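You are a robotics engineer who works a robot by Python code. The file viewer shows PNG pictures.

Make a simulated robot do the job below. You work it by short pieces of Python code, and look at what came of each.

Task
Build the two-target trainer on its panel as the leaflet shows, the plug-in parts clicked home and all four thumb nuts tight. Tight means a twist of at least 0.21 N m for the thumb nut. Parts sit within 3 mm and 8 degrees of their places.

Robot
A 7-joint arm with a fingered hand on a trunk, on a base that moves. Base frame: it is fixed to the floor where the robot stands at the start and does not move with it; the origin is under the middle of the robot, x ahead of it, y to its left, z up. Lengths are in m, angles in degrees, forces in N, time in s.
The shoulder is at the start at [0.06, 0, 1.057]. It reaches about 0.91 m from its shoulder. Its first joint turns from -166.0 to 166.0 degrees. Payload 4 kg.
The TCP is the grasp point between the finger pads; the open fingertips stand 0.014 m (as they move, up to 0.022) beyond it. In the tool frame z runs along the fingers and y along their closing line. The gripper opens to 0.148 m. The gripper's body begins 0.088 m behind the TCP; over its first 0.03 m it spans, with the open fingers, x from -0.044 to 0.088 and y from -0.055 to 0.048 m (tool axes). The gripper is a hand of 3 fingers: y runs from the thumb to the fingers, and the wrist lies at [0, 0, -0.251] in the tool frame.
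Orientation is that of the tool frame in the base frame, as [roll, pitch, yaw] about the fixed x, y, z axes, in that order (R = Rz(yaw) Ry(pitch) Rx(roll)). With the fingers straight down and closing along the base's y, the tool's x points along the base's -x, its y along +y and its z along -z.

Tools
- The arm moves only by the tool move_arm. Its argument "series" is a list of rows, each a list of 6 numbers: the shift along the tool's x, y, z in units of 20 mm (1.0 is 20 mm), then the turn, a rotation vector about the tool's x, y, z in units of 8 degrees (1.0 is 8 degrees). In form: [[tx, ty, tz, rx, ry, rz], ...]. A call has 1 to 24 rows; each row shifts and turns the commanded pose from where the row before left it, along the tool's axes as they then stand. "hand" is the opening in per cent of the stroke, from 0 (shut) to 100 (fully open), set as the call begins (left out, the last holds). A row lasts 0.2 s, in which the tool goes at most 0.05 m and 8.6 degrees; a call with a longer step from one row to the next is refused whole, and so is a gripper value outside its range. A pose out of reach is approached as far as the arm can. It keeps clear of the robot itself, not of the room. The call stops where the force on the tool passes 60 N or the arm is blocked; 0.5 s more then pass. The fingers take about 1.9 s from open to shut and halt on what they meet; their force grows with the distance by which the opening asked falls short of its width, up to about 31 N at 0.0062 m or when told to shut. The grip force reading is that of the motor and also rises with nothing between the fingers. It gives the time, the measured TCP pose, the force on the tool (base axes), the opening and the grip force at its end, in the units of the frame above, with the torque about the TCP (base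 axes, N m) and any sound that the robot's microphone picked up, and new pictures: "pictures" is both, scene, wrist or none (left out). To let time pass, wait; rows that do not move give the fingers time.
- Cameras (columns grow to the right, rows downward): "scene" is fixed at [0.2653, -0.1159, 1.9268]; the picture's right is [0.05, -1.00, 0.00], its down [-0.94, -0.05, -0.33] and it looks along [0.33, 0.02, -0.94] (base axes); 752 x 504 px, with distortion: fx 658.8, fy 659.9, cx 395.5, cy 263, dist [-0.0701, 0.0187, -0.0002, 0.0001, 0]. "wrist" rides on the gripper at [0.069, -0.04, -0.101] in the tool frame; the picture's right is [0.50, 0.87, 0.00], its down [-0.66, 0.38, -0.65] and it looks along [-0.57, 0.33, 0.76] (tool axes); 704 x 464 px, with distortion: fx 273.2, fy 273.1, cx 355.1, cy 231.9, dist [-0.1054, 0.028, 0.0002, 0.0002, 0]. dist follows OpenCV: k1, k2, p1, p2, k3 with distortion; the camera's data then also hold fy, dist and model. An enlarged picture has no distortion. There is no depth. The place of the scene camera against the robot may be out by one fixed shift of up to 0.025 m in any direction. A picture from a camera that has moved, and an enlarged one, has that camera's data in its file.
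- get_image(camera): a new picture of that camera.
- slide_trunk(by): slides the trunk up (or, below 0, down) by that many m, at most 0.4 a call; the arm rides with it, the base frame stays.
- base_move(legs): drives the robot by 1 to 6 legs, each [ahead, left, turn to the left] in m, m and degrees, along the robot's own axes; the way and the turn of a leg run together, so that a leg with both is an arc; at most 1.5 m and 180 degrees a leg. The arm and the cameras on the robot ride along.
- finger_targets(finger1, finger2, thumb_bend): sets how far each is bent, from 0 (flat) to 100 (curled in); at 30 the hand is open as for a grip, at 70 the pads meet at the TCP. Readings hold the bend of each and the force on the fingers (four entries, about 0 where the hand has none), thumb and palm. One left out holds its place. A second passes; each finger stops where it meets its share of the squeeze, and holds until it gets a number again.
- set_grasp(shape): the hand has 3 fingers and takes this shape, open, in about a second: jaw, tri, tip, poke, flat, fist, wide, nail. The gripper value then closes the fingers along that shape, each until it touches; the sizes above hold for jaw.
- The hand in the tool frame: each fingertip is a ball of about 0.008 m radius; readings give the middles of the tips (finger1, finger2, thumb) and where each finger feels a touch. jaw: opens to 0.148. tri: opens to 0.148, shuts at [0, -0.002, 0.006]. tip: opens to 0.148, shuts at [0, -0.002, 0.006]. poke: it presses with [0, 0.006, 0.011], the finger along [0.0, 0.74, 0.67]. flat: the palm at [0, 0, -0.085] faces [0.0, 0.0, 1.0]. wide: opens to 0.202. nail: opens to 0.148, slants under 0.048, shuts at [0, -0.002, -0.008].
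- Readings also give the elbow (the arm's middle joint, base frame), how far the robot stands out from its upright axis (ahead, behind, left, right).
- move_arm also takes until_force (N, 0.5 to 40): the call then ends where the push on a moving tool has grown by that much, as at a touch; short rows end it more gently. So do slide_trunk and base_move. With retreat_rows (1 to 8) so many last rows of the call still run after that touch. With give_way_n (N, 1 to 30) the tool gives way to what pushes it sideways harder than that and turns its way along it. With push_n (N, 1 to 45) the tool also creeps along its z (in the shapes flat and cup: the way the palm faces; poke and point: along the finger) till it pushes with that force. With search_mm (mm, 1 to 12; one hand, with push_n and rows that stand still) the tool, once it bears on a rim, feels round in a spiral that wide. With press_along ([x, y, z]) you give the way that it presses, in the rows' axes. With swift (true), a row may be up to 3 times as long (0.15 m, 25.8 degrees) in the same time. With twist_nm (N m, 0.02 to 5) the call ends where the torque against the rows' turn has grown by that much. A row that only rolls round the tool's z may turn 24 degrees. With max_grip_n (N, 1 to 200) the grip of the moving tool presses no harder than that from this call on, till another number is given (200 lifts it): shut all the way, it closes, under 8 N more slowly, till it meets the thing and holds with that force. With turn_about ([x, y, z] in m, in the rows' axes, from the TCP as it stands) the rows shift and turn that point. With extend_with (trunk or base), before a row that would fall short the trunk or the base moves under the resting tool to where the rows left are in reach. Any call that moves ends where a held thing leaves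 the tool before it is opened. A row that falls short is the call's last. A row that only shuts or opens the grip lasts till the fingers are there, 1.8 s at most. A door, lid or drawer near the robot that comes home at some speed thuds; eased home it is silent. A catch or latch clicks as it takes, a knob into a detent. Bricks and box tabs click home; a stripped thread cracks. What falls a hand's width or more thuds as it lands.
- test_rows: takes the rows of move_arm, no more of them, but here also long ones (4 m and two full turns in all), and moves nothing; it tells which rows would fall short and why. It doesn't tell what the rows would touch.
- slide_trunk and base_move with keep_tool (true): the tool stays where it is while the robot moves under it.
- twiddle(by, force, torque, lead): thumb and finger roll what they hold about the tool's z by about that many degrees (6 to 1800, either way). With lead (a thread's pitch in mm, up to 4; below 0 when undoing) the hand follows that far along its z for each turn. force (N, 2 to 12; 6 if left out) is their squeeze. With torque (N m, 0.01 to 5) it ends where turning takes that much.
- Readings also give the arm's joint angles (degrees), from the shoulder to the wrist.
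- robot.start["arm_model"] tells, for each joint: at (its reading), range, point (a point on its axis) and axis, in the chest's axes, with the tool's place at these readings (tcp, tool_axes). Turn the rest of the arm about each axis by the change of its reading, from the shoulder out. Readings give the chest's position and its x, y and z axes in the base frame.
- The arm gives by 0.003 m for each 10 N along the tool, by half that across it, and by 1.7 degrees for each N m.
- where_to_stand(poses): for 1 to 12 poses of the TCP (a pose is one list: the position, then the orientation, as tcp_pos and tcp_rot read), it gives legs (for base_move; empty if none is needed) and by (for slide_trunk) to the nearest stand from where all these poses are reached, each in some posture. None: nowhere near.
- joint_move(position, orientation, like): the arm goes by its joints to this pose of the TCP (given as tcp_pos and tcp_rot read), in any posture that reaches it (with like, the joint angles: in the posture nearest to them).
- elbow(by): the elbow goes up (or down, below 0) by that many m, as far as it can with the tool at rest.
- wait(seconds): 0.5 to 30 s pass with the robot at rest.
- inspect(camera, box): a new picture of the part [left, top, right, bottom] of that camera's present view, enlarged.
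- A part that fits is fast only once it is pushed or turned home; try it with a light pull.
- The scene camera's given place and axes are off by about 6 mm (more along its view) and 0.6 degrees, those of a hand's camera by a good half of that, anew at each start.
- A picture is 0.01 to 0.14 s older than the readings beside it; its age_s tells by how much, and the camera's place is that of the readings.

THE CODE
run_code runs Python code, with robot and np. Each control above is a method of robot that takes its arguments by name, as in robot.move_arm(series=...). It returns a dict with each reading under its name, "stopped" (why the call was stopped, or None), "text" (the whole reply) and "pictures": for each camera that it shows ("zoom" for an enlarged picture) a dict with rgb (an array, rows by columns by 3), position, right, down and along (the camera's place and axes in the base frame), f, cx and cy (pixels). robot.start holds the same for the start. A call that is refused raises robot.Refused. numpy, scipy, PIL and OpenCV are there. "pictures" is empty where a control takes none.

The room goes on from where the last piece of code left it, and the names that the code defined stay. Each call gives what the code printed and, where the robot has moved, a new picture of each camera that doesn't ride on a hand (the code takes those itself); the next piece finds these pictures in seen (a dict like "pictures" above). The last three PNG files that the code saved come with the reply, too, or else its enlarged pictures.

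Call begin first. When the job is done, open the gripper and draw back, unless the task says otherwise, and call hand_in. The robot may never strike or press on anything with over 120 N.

Request:
begin()

```text
The code runs in /workdir/runs/start0.
t: 0.0
tcp_pos: [0.1551, -0.281, 1.098]
tcp_rot: [-180.0, -0.1, 180.0]
force: [-0.7, 1.3, 0.1]
torque: [-0.04, 0.03, 0.01]
width: 0.148
gripper_force: 0.1
shape: jaw
bend: [30.0, 30.0, 30.0]
finger forces: [0.0, 0.0, 0.0, 0.1, 0.0, 0.1]
fingertips: [[0.0707, 0.0407, 0.0062], [-0.0703, 0.0413, 0.006], [0.0001, -0.0818, 0.0055]]
joint angles: [-11.5, -30.5, -58.6, 114.9, -25.9, 82.9, -129.8]
elbow: [-0.086, -0.0607, 1.3592]
trunk travel left (down, up): [-0.492, 0.098]
robot x, y, heading: [-0.0003, 0.0031, -0.0]
stands out: [0.261, 0.285, 0.32, 0.372]
chest position: [0.0006, -0.0004, 1.0568]
chest axes: [[1.0, 0.0, 0.0001], [0.0, 1.0, 0.0], [-0.0001, 0.0, 1.0]]
at 0 s; pictures: scene
```

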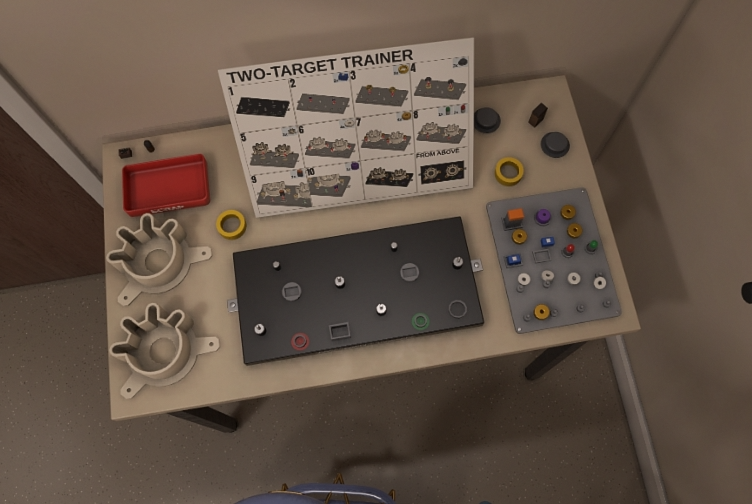

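```python
print(robot.start.keys())
print(robot.start['arm_model'])
from PIL import Image
def sv(p,name):
    Image.fromarray(p['rgb'] if isinstance(p,dict) else p).save(name)
r=robot.inspect(camera='scene',box=[215,30,485,220])
print(r['text']); print({k:v for k,v in r['pictures']['zoom'].items() if k!='rgb'}, r['pictures']['zoom']['rgb'].shape)
sv(r['pictures']['zoom'],'a.png')
r=robot.inspect(camera='scene',box=[470,175,640,345]); sv(r['pictures']['zoom'],'b.png')
r=robot.inspect(camera='scene',box=[215,200,500,380]); sv(r['pictures']['zoom'],'c.png')
```

```text
dict_keys(['stopped', 'text', 't', 'tcp_pos', 'tcp_rot', 'force', 'torque', 'width', 'gripper_force', 'shape', 'bend', 'finger forces', 'fingertips', 'joint angles', 'elbow', 'trunk travel left (down, up)', 'robot x, y, heading', 'stands out', 'chest position', 'chest axes', 'pictures', 'arm_model'])
{'at': [-11.51, -30.5, -58.64, 114.91, -25.9, 82.92, -129.79], 'range': [[-164.0, 164.0], [-84.0, 118.0], [-147.0, 147.0], [2.0, 147.0], [-164.0, 164.0], [-115.0, 115.0], [-172.0, 172.0]], 'point': [[0.0601, 0.0, -0.1617], [0.0601, 0.0, 0.0002], [0.0099, -0.0102, 0.0872], [-0.0851, -0.0614, 0.2999], [-0.0132, -0.1419, 0.3197], [0.1544, -0.2816, 0.2925], [0.1544, -0.2816, 0.2225]], 'axis': [[-0.0001, 0.0, -1.0], [-0.1995, 0.9799, 0.0], [-0.4973, -0.1013, 0.8616], [0.6172, 0.6567, 0.4334], [0.7625, -0.6351, -0.1234], [0.64, 0.7684, 0.0], [-0.0001, 0.0, -1.0]], 'slides': [False, False, False, False, False, False, False], 'tcp': [0.1544, -0.2816, 0.0419], 'tool_axes': [[-1.0, 0.0, 0.0001], [0.0, 1.0, 0.0], [-0.0001, 0.0, -1.0]]}
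2.61 times; it has an f, cx and cy of its own
{'position': array([ 0.2653, -0.1159,  1.9268]), 'right': array([ 0.0489, -0.9988,  0.    ]), 'down': array([-0.9425, -0.0462, -0.3311]), 'along': array([ 0.3307,  0.0162, -0.9436]), 'f': 1719.9, 'cx': 496.7, 'cy': 615.4, 'age_s': 0.091} (503, 752, 3)
at 0 s; pictures: a.png, b.png, c.png
```

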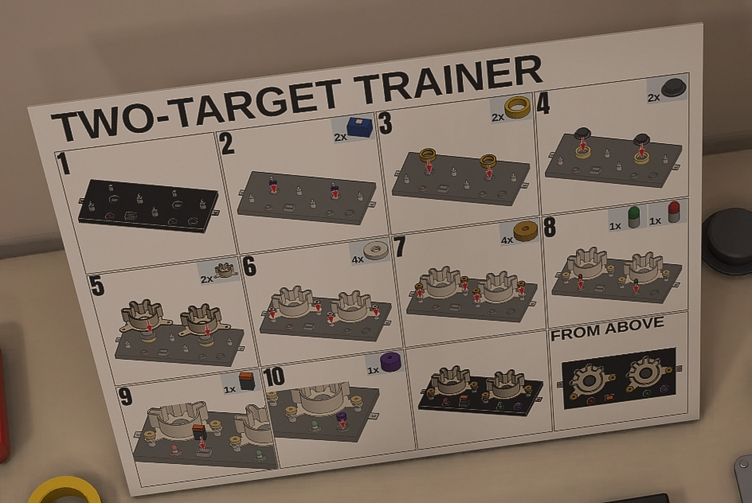

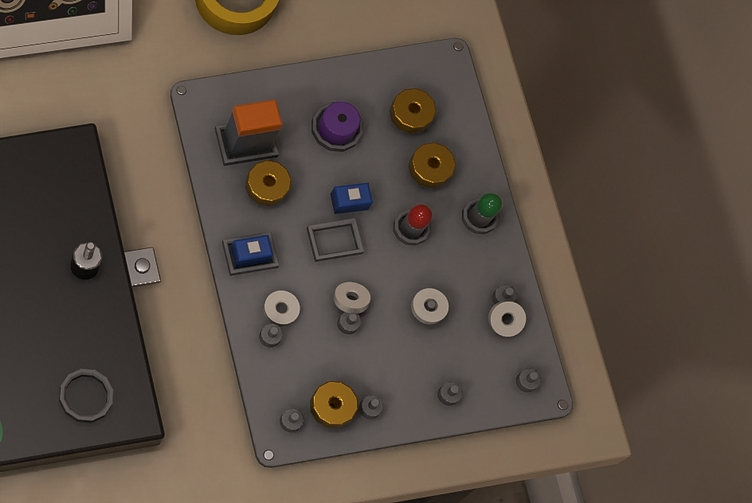

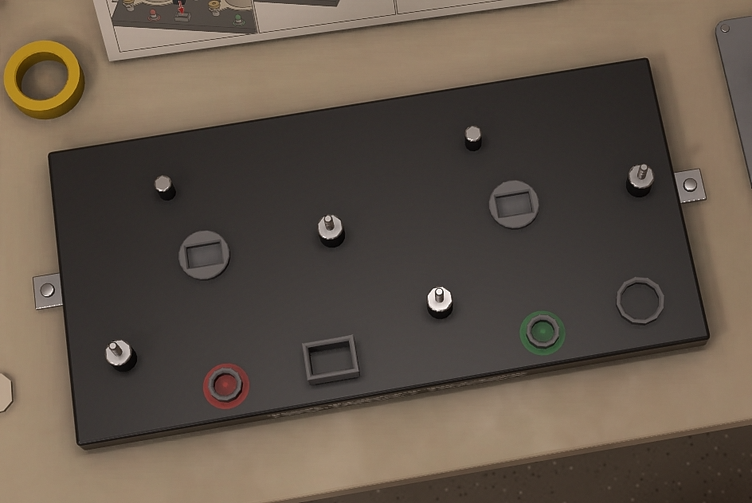

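```python
def zs(box,name,cam='scene',up=1):
    r=robot.inspect(camera=cam,box=box); p=r['pictures']['zoom']
    im=Image.fromarray(p['rgb'])
    if up!=1: im=im.resize((int(im.width*up),int(im.height*up)),Image.LANCZOS)
    im.save(name); return p
zs([225,65,355,150],'a.png',up=1.6)
zs([345,50,480,140],'b.png',up=1.6)
zs([240,115,365,210],'c.png',up=1.6)
```

```text
at 0 s; pictures: a.png, b.png, c.png
```

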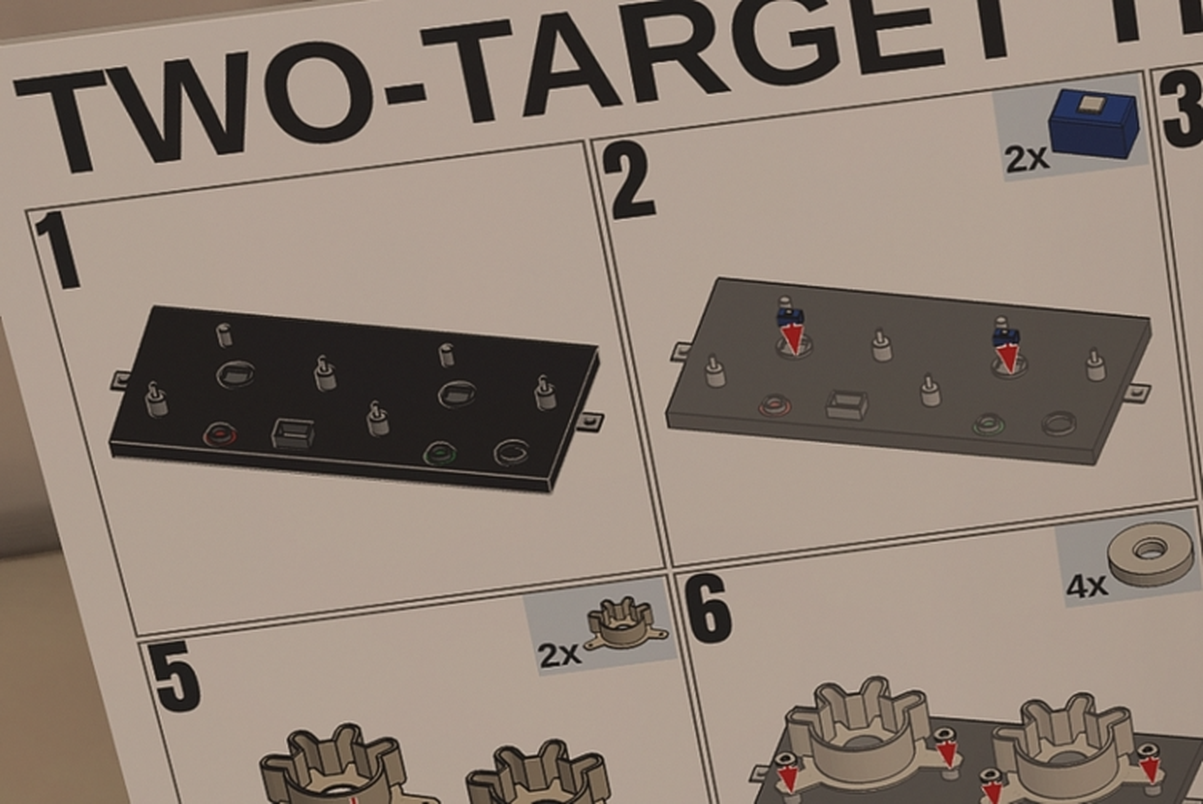

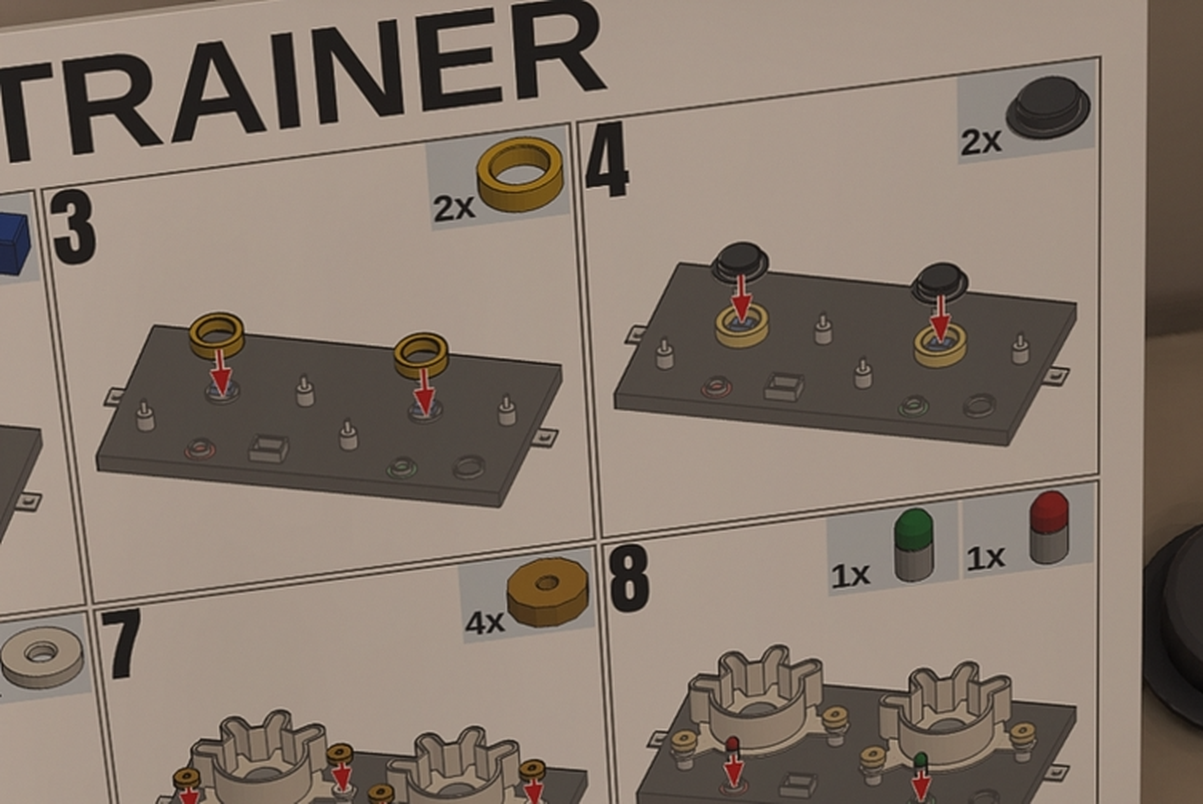

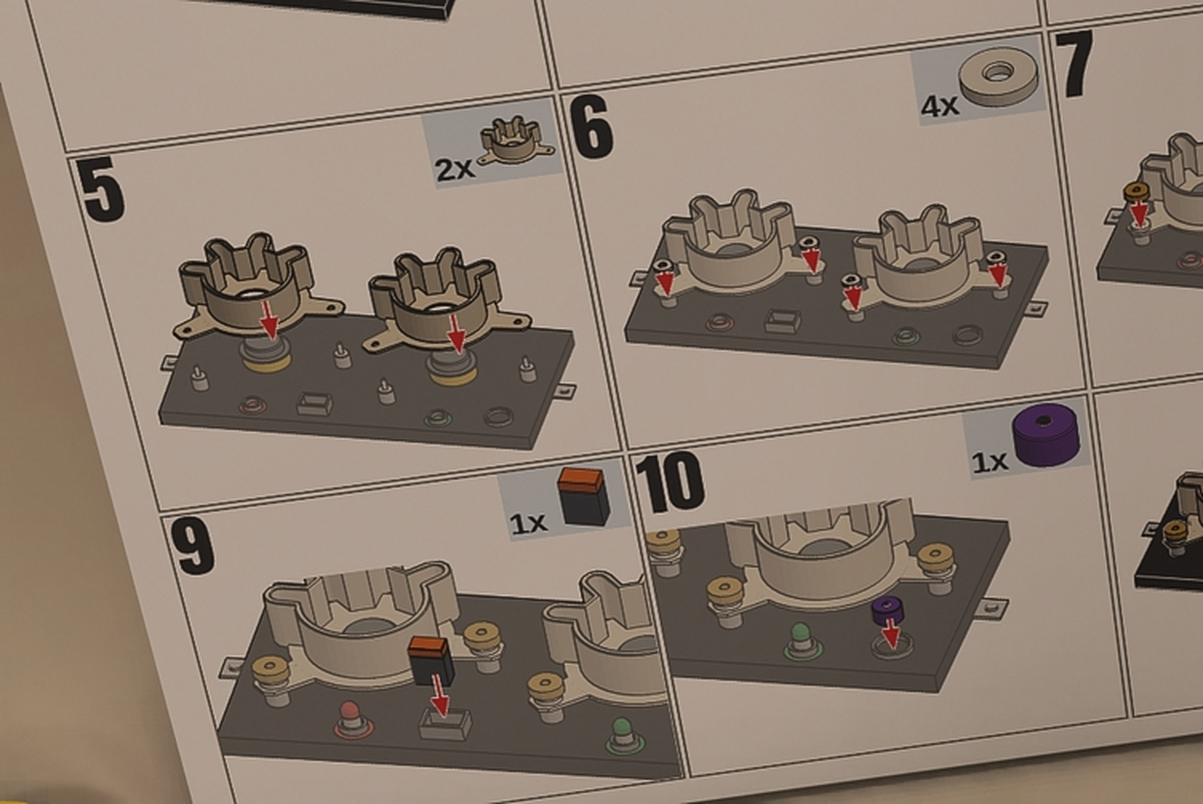

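```python
zs([355,105,480,200],'a.png',up=1.6)
zs([95,200,260,410],'b.png',up=1.6)
zs([460,90,590,195],'c.png',up=1.6)
```

```text
at 0 s; pictures: a.png, b.png, c.png
```

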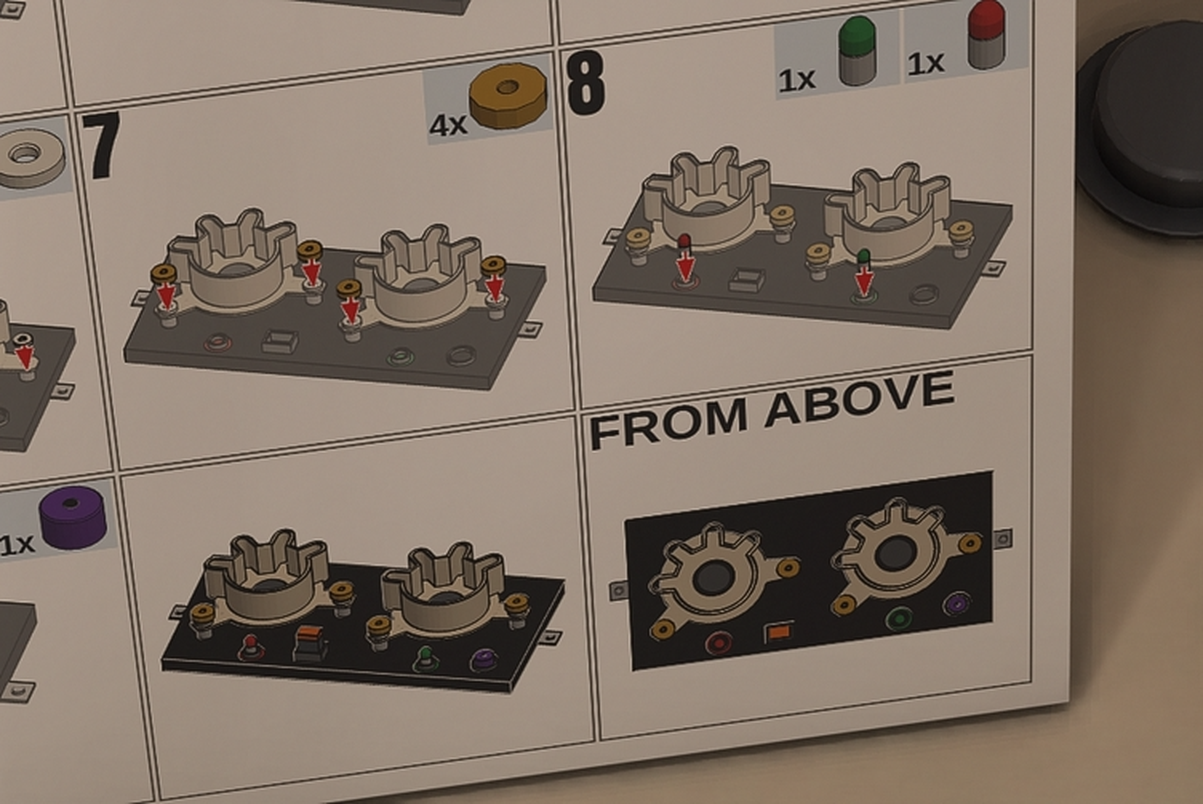

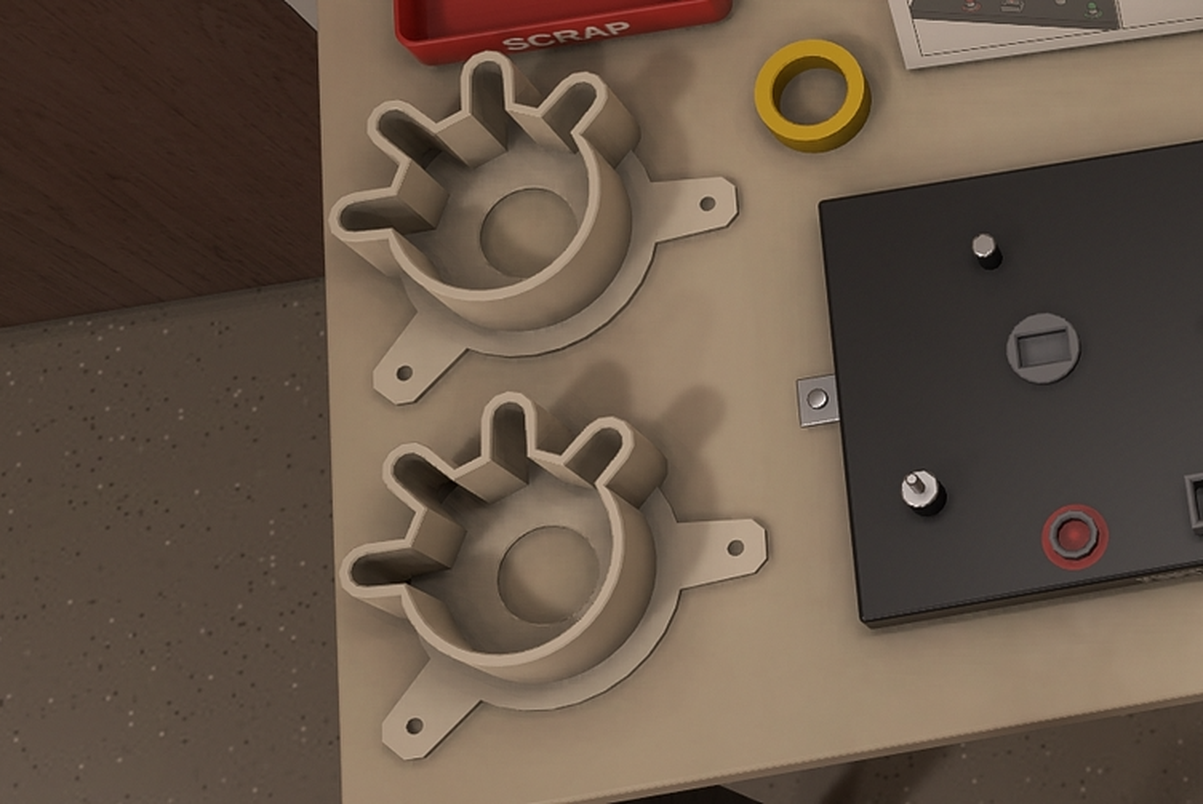

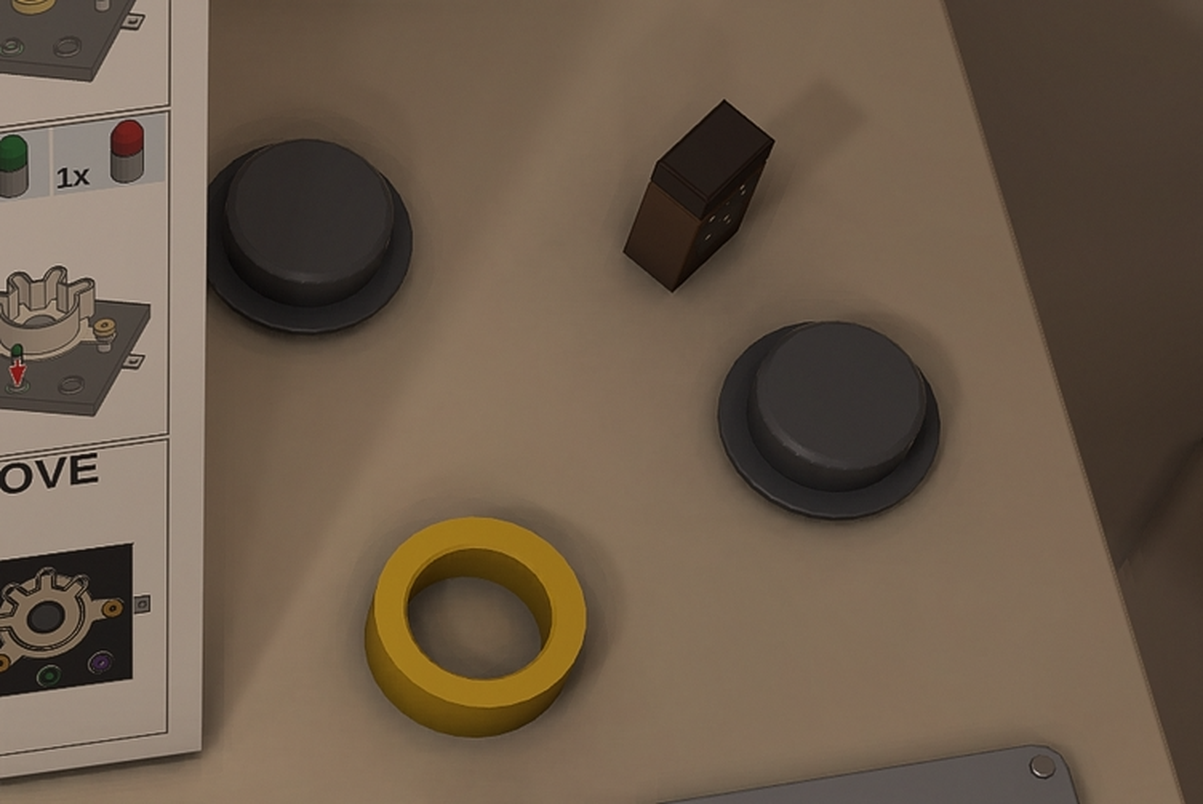

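```python
zs([320,320,420,370],'a.png',up=1.6)
zs([495,195,615,275],'b.png',up=1.6)
zs([500,255,620,335],'c.png',up=1.6)
```

```text
at 0 s; pictures: a.png, b.png, c.png
```

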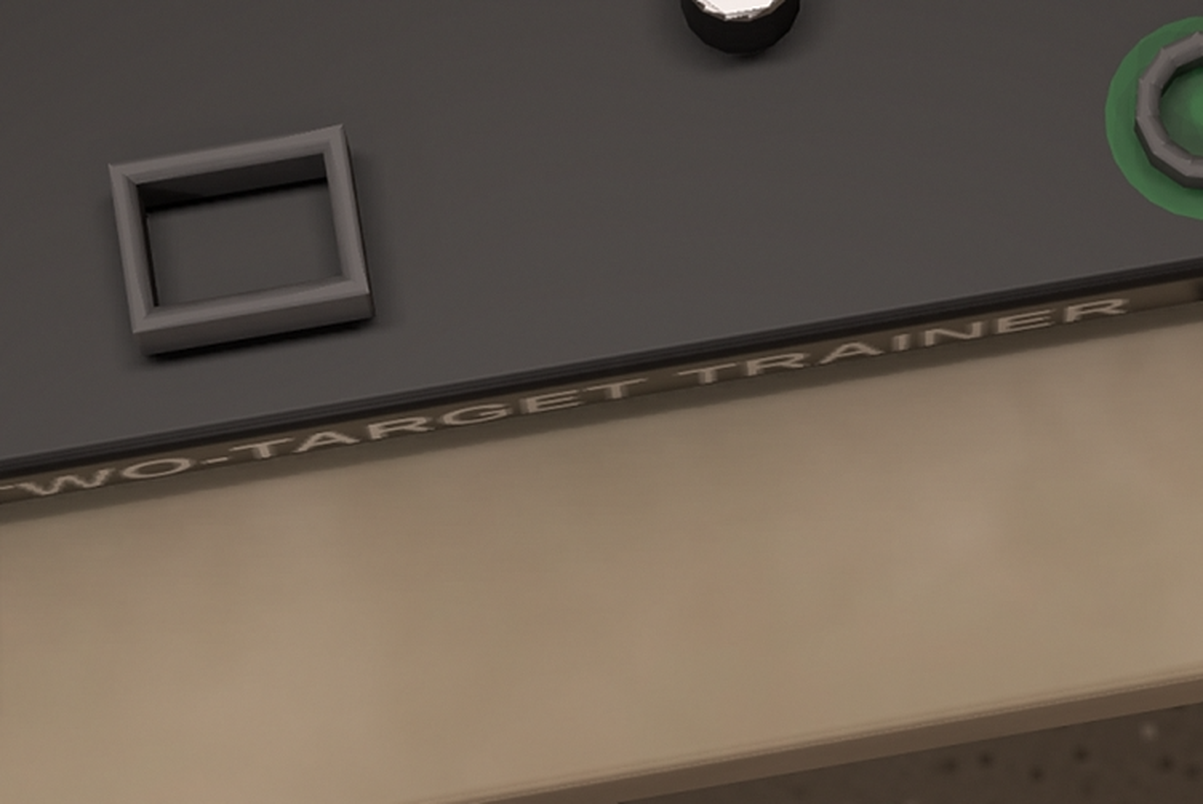

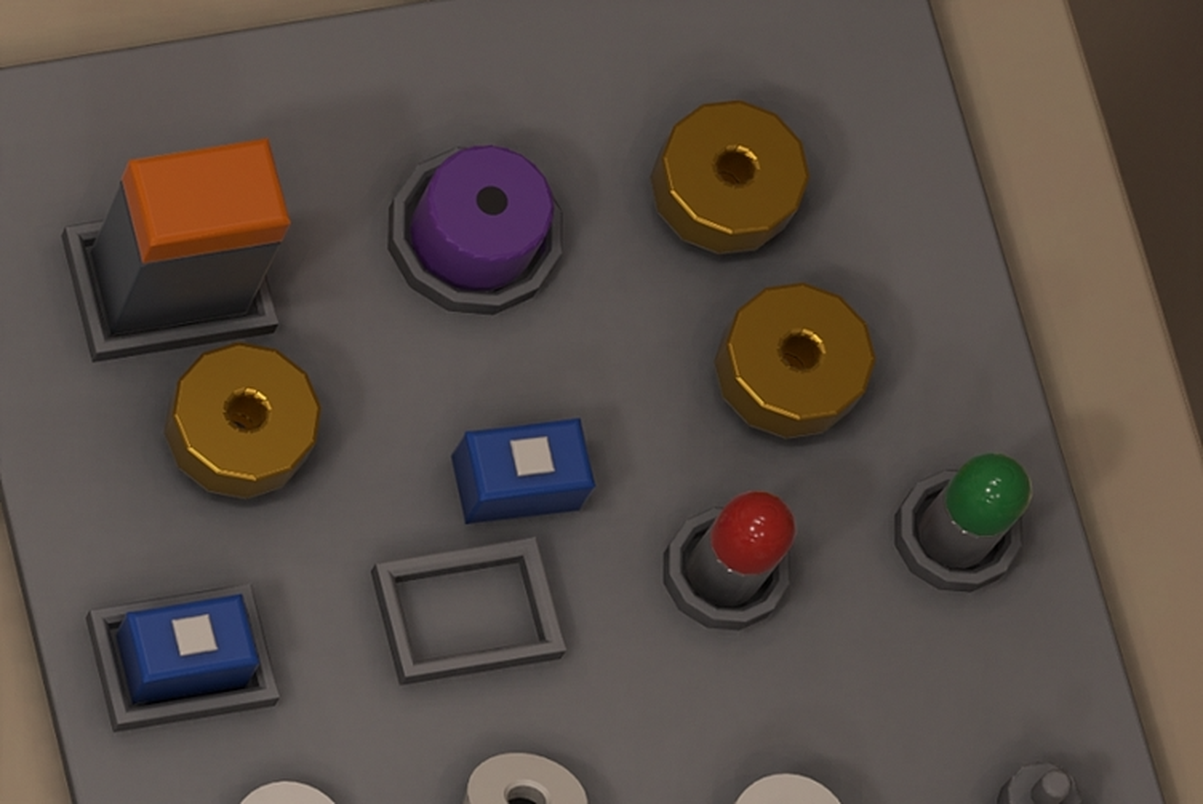

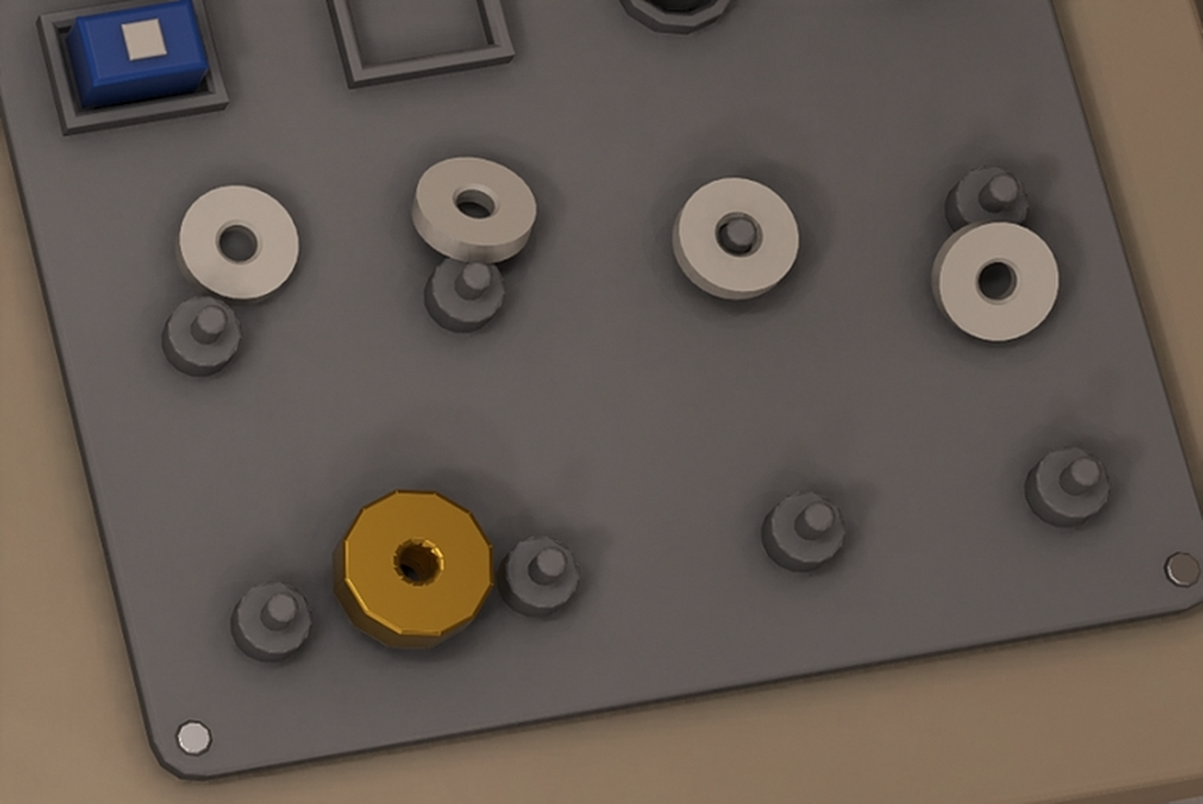

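```python
r=robot.get_image(camera='wrist'); print(r['text']); p=r['pictures']['wrist']; print({k:v for k,v in p.items() if k!='rgb'})
sv(p,'a.png')
zs([100,125,230,225],'b.png',up=1.3)
print({k:v for k,v in robot.start['pictures']['scene'].items() if k!='rgb'})
import time
```

```text
taken
{'position': array([ 0.0873, -0.3226,  1.1978]), 'right': array([-5.001e-01,  8.659e-01,  5.000e-04]), 'down': array([0.6547, 0.3778, 0.6547]), 'along': array([ 0.5668,  0.3278, -0.7559]), 'f': 273.2, 'cx': 355.1, 'cy': 231.9, 'fy': 273.1, 'dist': array([-0.1054,  0.028 ,  0.0002,  0.0002,  0.    ]), 'model': 'radial', 'age_s': 0.031}
{'position': array([ 0.2653, -0.1159,  1.9268]), 'right': array([ 0.0489, -0.9988,  0.    ]), 'down': array([-0.9425, -0.0462, -0.3311]), 'along': array([ 0.3307,  0.0162, -0.9436]), 'f': 658.8, 'cx': 395.5, 'cy': 263.0, 'fy': 659.9, 'dist': array([-0.0701,  0.0187, -0.0002,  0.0001,  0.    ]), 'model': 'radial', 'age_s': 0.091}
at 0 s; pictures: a.png, b.png
```

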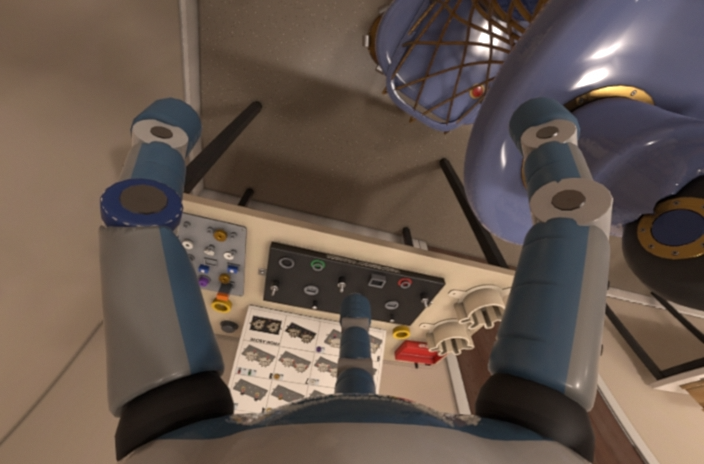

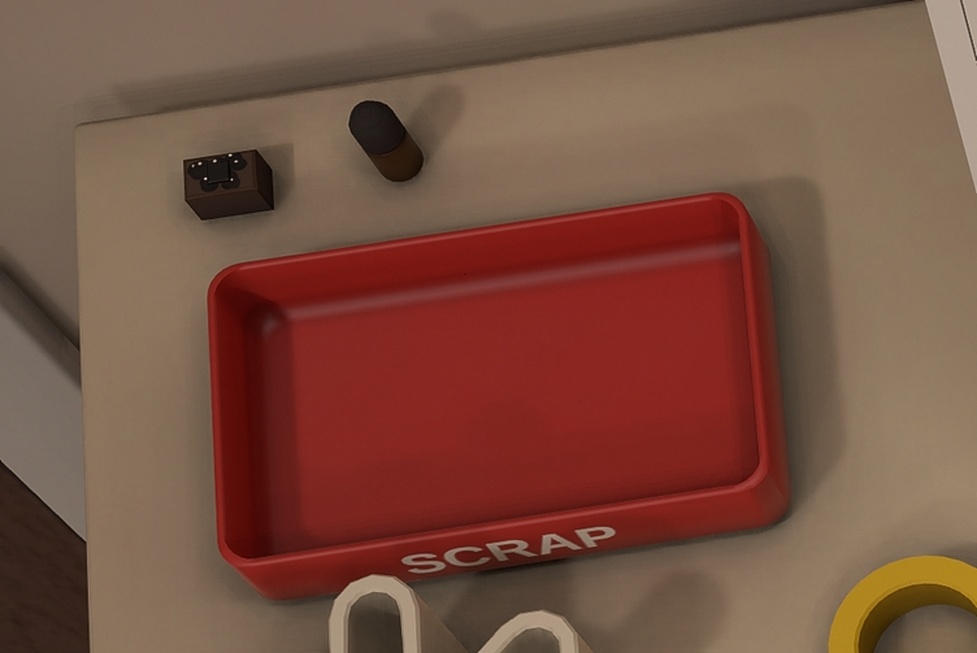

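```python
import cv2, pickle, os
from scipy.spatial.transform import Rotation as Rot
np.set_printoptions(precision=4,suppress=True,linewidth=150)
def Kof(p):
    return np.array([[p['f'],0,p['cx']],[0,p.get('fy',p['f']),p['cy']],[0,0,1.]]), np.array(p.get('dist',np.zeros(5)),float)
def Rcam(p):
    M=np.stack([p['right'],p['down'],p['along']],1).astype(float)
    U,_,Vt=np.linalg.svd(M); return U@Vt
def ray(p,uv):
    K,d=Kof(p)
    xy=cv2.undistortPointsIter(np.array([[uv]],float),K,d,None,None,(cv2.TERM_CRITERIA_COUNT|cv2.TERM_CRITERIA_EPS,50,1e-9))[0,0]
    v=Rcam(p)@np.array([xy[0],xy[1],1.]); return np.array(p['position'],float), v/np.linalg.norm(v)
def onz(p,uv,z):
    o,v=ray(p,uv); return o+v*(z-o[2])/v[2]
def proj(p,X):
    K,d=Kof(p); X=np.atleast_2d(np.array(X,float)); Y=(X-p['position'])@Rcam(p)
    u,_=cv2.projectPoints(Y,np.zeros(3),np.zeros(3),K,d); u=u[:,0]
    return u if len(u)>1 else u[0]
def tri(obs):
    A=np.zeros((3,3));b=np.zeros(3);rs=[]
    for p,uv in obs:
        o,v=ray(p,uv); M=np.eye(3)-np.outer(v,v); A+=M;b+=M@o; rs.append((o,M))
    X=np.linalg.solve(A,b); return X,[float(np.linalg.norm(M@(X-o))) for o,M in rs]
S0=robot.start['pictures']['scene']; W0=p
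for a,b in [((300,341),(404,284)),((420,320),(317,265)),((458,309),(287,263)),((542,312),(220,235)),((231,222),(402,333))]:
    print(tri([(S0,a),(W0,b)]))
```

```text
(array([0.5178, 0.0723, 0.7491]), [0.0020102426025301033, 0.0020102426025301982])
(array([ 0.5736, -0.1486,  0.7373]), [0.0024515524821169163, 0.0024515524821169267])
(array([ 0.5957, -0.2184,  0.7456]), [0.002572961591011702, 0.0025729615910118284])
(array([ 0.6015, -0.3826,  0.7309]), [0.006938899561104111, 0.006938899561104054])
(array([0.7477, 0.2354, 0.7375]), [0.005380273552429261, 0.005380273552429531])
at 0 s; pictures: none, as the robot has not moved
```

```python
for n,uv,z in [('tbl FL',(112,418),.725),('tbl FR',(640,329),.725),('tbl BL',(104,143),.725),('tbl BR',(565,76),.725),
 ('pan FL',(244,363),.745),('pan FR',(483,323),.745),('pan BL',(234,253),.745),('pan BR',(461,217),.745),
 ('sockL',(291,291),.75),('sockR',(410,272),.75),('h1',(158,263),.725),('h2',(163,352),.725),('ringL',(231,222),.74),('ringR',(510,170),.74),('cap1',(487,118),.745),('cap2',(555,143),.745),
 ('leafBL',(257,217),.725),('leafBR',(473,188),.725),('blue1',(514,259),.74),('nut',(542,312),.735),('nut2',(568,212),.735),('burnt',(537,122),.725)]:
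    print(n,onz(S0,uv,z))
for uv in [(219,70),(474,39)]:
    print([onz(S0,uv,z) for z in (0.9,0.95,1.0)])
print(robot.start['text'])
```

```text
tbl FL [0.3642 0.4037 0.725 ]
tbl FR [ 0.5775 -0.5623  0.725 ]
tbl BL [0.9227 0.5292 0.725 ]
tbl BR [ 1.1334 -0.4417  0.725 ]
pan FL [0.4743 0.1695 0.745 ]
pan FR [ 0.5704 -0.2626  0.745 ]
pan BL [0.6846 0.215  0.745 ]
pan BR [ 0.7805 -0.2186  0.745 ]
sockL [0.6129 0.0967 0.75  ]
sockR [ 0.6611 -0.1239  0.75  ]
h1 [0.6638 0.3675 0.725 ]
h2 [0.49   0.3289 0.725 ]
ringL [0.7504 0.2308 0.74  ]
ringR [ 0.8906 -0.3163  0.74  ]
cap1 [ 1.0059 -0.2693  0.745 ]
cap2 [ 0.9546 -0.4086  0.745 ]
leafBL [0.7697 0.1846 0.725 ]
leafBR [ 0.854  -0.2436  0.725 ]
blue1 [ 0.7004 -0.3221  0.74  ]
nut [ 0.5993 -0.3746  0.735 ]
nut2 [ 0.8064 -0.4315  0.735 ]
burnt [ 1.0145 -0.3773  0.725 ]
[array([0.989 , 0.2488, 0.9   ]), array([0.9537, 0.231 , 0.95  ]), array([0.9185, 0.2132, 1.    ])]
[array([ 1.0807, -0.2248,  0.9   ]), array([ 1.041 , -0.2195,  0.95  ]), array([ 1.0013, -0.2142,  1.    ])]
t: 0.0
tcp_pos: [0.1551, -0.281, 1.098]
tcp_rot: [-180.0, -0.1, 180.0]
force: [-0.7, 1.3, 0.1]
torque: [-0.04, 0.03, 0.01]
width: 0.148
gripper_force: 0.1
shape: jaw
bend: [30.0, 30.0, 30.0]
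finger forces: [0.0, 0.0, 0.0, 0.1, 0.0, 0.1]
fingertips: [[0.0707, 0.0407, 0.0062], [-0.0703, 0.0413, 0.006], [0.0001, -0.0818, 0.0055]]
joint angles: [-11.5, -30.5, -58.6, 114.9, -25.9, 82.9, -129.8]
elbow: [-0.086, -0.0607, 1.3592]
trunk travel left (down, up): [-0.492, 0.098]
robot x, y, heading: [-0.0003, 0.0031, -0.0]
stands out: [0.261, 0.285, 0.32, 0.372]
chest position: [0.0006, -0.0004, 1.0568]
chest axes: [[1.0, 0.0, 0.0001], [0.0, 1.0, 0.0], [-0.0001, 0.0, 1.0]]
at 0 s; pictures: none, as the robot has not moved
```

```python
print(onz(S0,(610,345),0),onz(S0,(650,500),0))
ST={'r':robot.start}
def upd(r):
    if 'tcp_pos' in r: ST['r']=r
    return r
def pose(r=None):
    r=r or ST['r']
    return np.array(r['tcp_pos'],float), Rot.from_euler('xyz',r['tcp_rot'],degrees=True).as_matrix()
def Rd(yaw=0,tilt=None):
    R=Rot.from_euler('z',yaw,degrees=True).as_matrix()@np.diag([-1.,1,-1])
    if tilt is not None: R=Rot.from_rotvec(np.radians(tilt)).as_matrix()@R
    return R
def eul(R): return Rot.from_matrix(R).as_euler('xyz',degrees=True).tolist()
def brief(r,extra=()):
    s=f"t={r['t']} p={r['tcp_pos']} rot={r['tcp_rot']} F={r['force']} T={r['torque']} w={r['width']} g={r['gripper_force']} stop={r['stopped']}"
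    for k in extra: s+=f" {k}={r.get(k)}"
    print(s)
r=upd(robot.base_move(legs=[[0.0,0.0,12.5],[0.123,-0.279,0]]))
print(r['text'])
```

```text
[ 0.7125 -0.737   0.    ] [ 0.2743 -0.8287  0.    ]
t: 3.1
tcp_pos: [0.3937, -0.4938, 1.0982]
tcp_rot: [-180.0, 0.0, -167.8]
force: [-0.4, -0.1, 0.0]
torque: [-0.01, -0.02, 0.0]
width: 0.148
gripper_force: 0.0
shape: jaw
bend: [30.0, 30.0, 30.0]
finger forces: [0.1, 0.1, 0.0, 0.0, 0.0, 0.0]
fingertips: [[0.0707, 0.0407, 0.0062], [-0.0703, 0.0413, 0.006], [0.0001, -0.0818, 0.0055]]
joint angles: [-11.5, -30.5, -58.6, 114.9, -25.9, 82.9, -129.8]
elbow: [0.114, -0.3291, 1.3558]
trunk travel left (down, up): [-0.492, 0.098]
robot x, y, heading: [0.1829, -0.2483, 12.6]
stands out: [0.261, 0.346, 0.319, 0.373]
chest position: [0.1824, -0.2508, 1.0573]
chest axes: [[0.9769, 0.2137, -0.0001], [-0.2137, 0.9769, 0.0003], [0.0001, -0.0003, 1.0]]
at 3 s; pictures: scene
```

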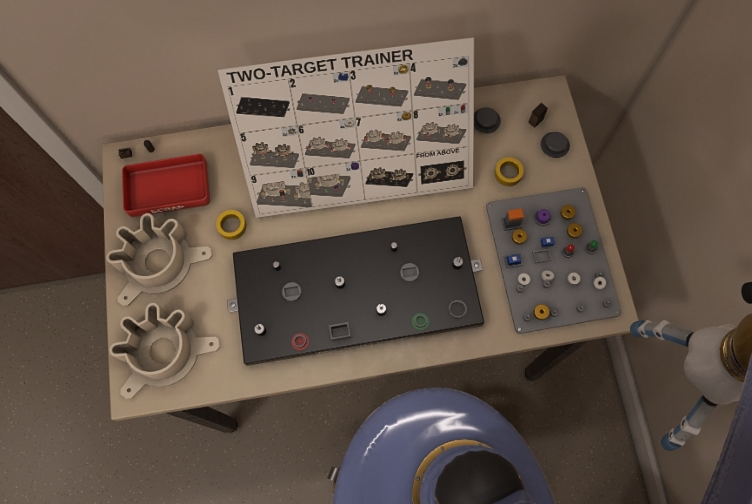

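```python
def rows_between(p0,R0,p1,R1,step=0.03,astep=7.5,n=None):
    d=p1-p0; rv=Rot.from_matrix(R0.T@R1).as_rotvec()
    if n is None: n=max(1,int(np.ceil(np.linalg.norm(d)/step-1e-9)),int(np.ceil(np.degrees(np.linalg.norm(rv))/astep-1e-9)))
    rows=[];R=R0.copy()
    for i in range(n):
        rows.append((R.T@d/n/0.02).tolist()+(np.degrees(rv)/n/8).tolist())
        R=R@Rot.from_rotvec(rv/n).as_matrix()
    return rows
def mv(rows,**kw):
    r=upd(robot.move_arm(series=[[float(x) for x in row] for row in rows],**kw)); return r
def goto(p1,R1=None,step=0.03,astep=7.5,fix=1,tol=0.0006,quiet=False,**kw):
    p0,R0=pose(); p1=np.array(p1,float); R1=R0 if R1 is None else R1
    rows=rows_between(p0,R0,p1,R1,step,astep)
    for i in range(0,len(rows),24):
        r=mv(rows[i:i+24],**kw)
        if r['stopped']: 
            brief(r); return r
    for k in range(fix):
        p0,R0=pose()
        e=np.linalg.norm(p1-p0); ea=np.degrees(Rot.from_matrix(R0.T@R1).magnitude())
        if e>0.01 or ea>4: print('SHORT',e,ea,r['text'].split('\n')[0]); break
        if e<tol and ea<0.35: break
        r=mv(rows_between(p0,R0,p1,R1),**{k:v for k,v in kw.items() if k!='until_force'})
    if not quiet: brief(r)
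    return r
def wpic(name=None):
    p=robot.get_image(camera='wrist')['pictures']['wrist']
    if name: sv(p,name)
    return p
for yaw in (12.5,-47.5,72.5):
    p0,R0=pose()
    print(robot.test_rows(series=rows_between(p0,R0,np.array([0.68,-0.37,0.93]),Rd(yaw),n=4))['text'])
r=goto([0.66,-0.37,0.95],Rd(12.5))
print(r['text'])
W=wpic('a.png')
```

```text
every row is in reach
fingertips at the last pose, as now bent (base frame): [[0.602, -0.344, 0.925], [0.74, -0.313, 0.925], [0.698, -0.449, 0.925]]
every row is in reach
fingertips at the last pose, as now bent (base frame): [[0.662, -0.288, 0.925], [0.758, -0.393, 0.925], [0.62, -0.424, 0.925]]
every row is in reach
fingertips at the last pose, as now bent (base frame): [[0.62, -0.424, 0.925], [0.662, -0.288, 0.925], [0.758, -0.393, 0.925]]
t=6.9 p=[0.6604, -0.3721, 0.9488] rot=[180.0, 0.0, -167.7] F=[-0.2, -0.4, -0.5] T=[-0.01, 0.03, -0.01] w=0.148 g=0.1 stop=None
t: 6.9
tcp_pos: [0.6604, -0.3721, 0.9488]
tcp_rot: [180.0, 0.0, -167.7]
force: [-0.2, -0.4, -0.5]
torque: [-0.01, 0.03, -0.01]
width: 0.148
gripper_force: 0.1
shape: jaw
bend: [30.0, 30.0, 30.0]
finger forces: [0.0, 0.0, 0.1, 0.1, 0.1, 0.0]
fingertips: [[0.0707, 0.0407, 0.0062], [-0.0703, 0.0413, 0.006], [0.0001, -0.0818, 0.0055]]
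joint angles: [-104.8, -33.6, -119.9, 104.4, -32.9, 61.6, -92.7]
elbow: [0.3631, -0.4036, 1.3281]
joints allow a turn about the tool's z of: [280.0, -100.0]
trunk travel left (down, up): [-0.492, 0.098]
robot x, y, heading: [0.1825, -0.2478, 12.6]
stands out: [0.523, 0.346, 0.32, 0.318]
chest position: [0.1828, -0.25, 1.0575]
chest axes: [[0.9769, 0.2137, 0.0], [-0.2137, 0.9769, -0.0001], [0.0, 0.0001, 1.0]]
at 7 s; pictures: scene, a.png
```

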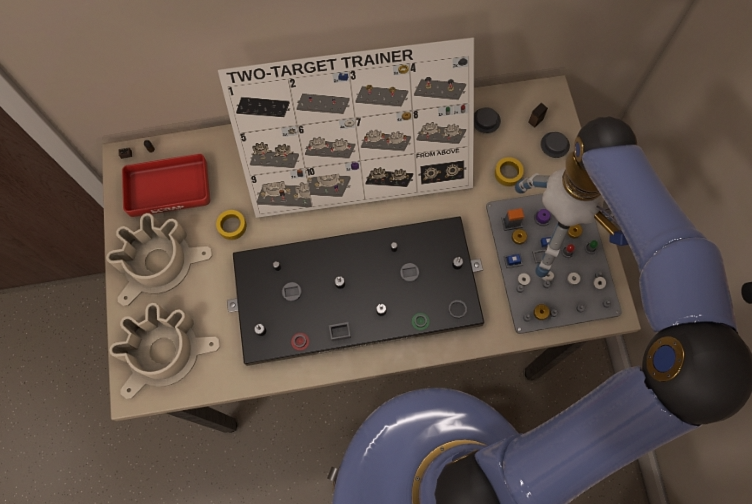

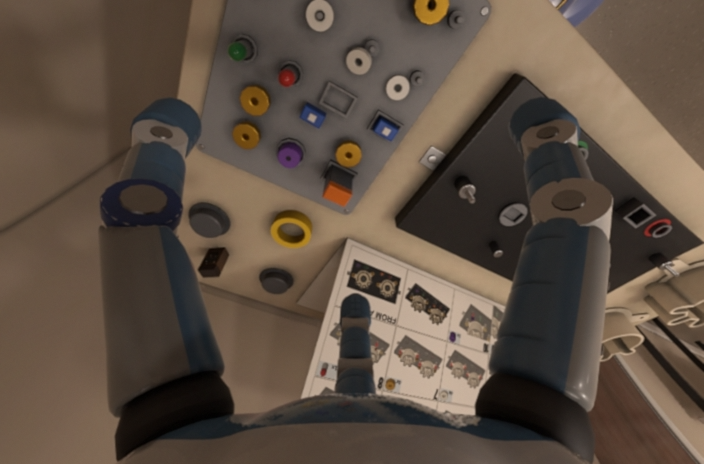

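```python
ims=[]
for sh in ('tri','tip','nail'):
    r=upd(robot.set_grasp(shape=sh))
    for h in (100,40,20,10,0):
        r=mv([[0]*6],hand=h)
        print(sh,h,r['width'],r['bend'],r['fingertips'],r['tcp_pos'])
        if h in (20,0): ims.append(wpic()['rgb'])
sv(np.vstack([np.hstack(ims[i:i+2]) for i in (0,2,4)]),'a.png')
```

```text
tri 100 0.148 [30.0, 30.0, 30.0] [[0.0707, 0.0407, 0.0062], [-0.0703, 0.0413, 0.006], [0.0001, -0.0818, 0.0055]] [0.6605, -0.3724, 0.9485]
tri 40 0.0591 [55.0, 54.0, 54.0] [[0.0309, 0.0191, 0.0054], [-0.0311, 0.0185, 0.0059], [-0.0001, -0.0378, 0.0061]] [0.6605, -0.3724, 0.9485]
tri 20 0.0289 [63.0, 62.0, 62.0] [[0.0195, 0.0106, 0.0046], [-0.0196, 0.0115, 0.0067], [0.0002, -0.0226, 0.0056]] [0.6605, -0.3724, 0.9485]
tri 10 0.0145 [68.0, 67.0, 66.0] [[0.0109, 0.0061, 0.005], [-0.0124, 0.0064, 0.0044], [-0.0002, -0.0138, 0.0041]] [0.6605, -0.3724, 0.9485]
tri 0 0.0 [71.0, 71.0, 70.0] [[0.0049, 0.0028, 0.0059], [-0.0054, 0.0032, 0.0056], [0.0001, -0.0062, 0.0055]] [0.6605, -0.3724, 0.9485]
tip 100 0.1474 [30.0, 30.0, 30.0] [[0.0715, 0.0414, 0.0058], [-0.071, 0.041, 0.0064], [0.0, -0.0839, 0.0062]] [0.6605, -0.3724, 0.9485]
tip 40 0.0582 [54.0, 54.0, 54.0] [[0.0329, 0.0181, 0.0064], [-0.0327, 0.0192, 0.0064], [-0.0003, -0.0379, 0.0056]] [0.6605, -0.3724, 0.9485]
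tip 20 0.028 [63.0, 63.0, 62.0] [[0.0186, 0.0114, 0.0059], [-0.0193, 0.0108, 0.0064], [0.0003, -0.0221, 0.0054]] [0.6605, -0.3724, 0.9485]
tip 10 0.0145 [67.0, 66.0, 66.0] [[0.0119, 0.007, 0.0064], [-0.0134, 0.0073, 0.0059], [0.0, -0.0154, 0.0061]] [0.6605, -0.3724, 0.9485]
tip 0 0.0001 [71.0, 71.0, 70.0] [[0.0051, 0.0041, 0.0062], [-0.0046, 0.0037, 0.0064], [0.0009, -0.0059, 0.0052]] [0.6605, -0.3724, 0.9485]
nail 100 0.1479 [30.0, 30.0, 30.0] [[0.07, 0.0408, 0.0057], [-0.0701, 0.0418, 0.0055], [-0.0002, -0.0818, 0.006]] [0.6605, -0.3724, 0.9485]
nail 40 0.0404 [68.0, 68.0, 53.0] [[0.0179, 0.0103, -0.0074], [-0.0177, 0.0101, -0.0073], [-0.0005, -0.0245, -0.0041]] [0.6605, -0.3724, 0.9485]
nail 20 0.0305 [67.0, 67.0, 55.0] [[0.0203, 0.0107, -0.0091], [-0.0204, 0.0112, -0.008], [0.0002, -0.0241, -0.0078]] [0.6605, -0.3724, 0.9485]
nail 10 0.0127 [72.0, 72.0, 60.0] [[0.0117, 0.0069, -0.009], [-0.0112, 0.007, -0.0093], [-0.0005, -0.015, -0.008]] [0.6605, -0.3724, 0.9485]
nail 0 0.0001 [75.0, 75.0, 65.0] [[0.0041, 0.0039, -0.0076], [-0.0061, 0.0038, -0.0083], [-0.0002, -0.0058, -0.0075]] [0.6605, -0.3724, 0.9485]
at 30 s; pictures: scene, a.png
```

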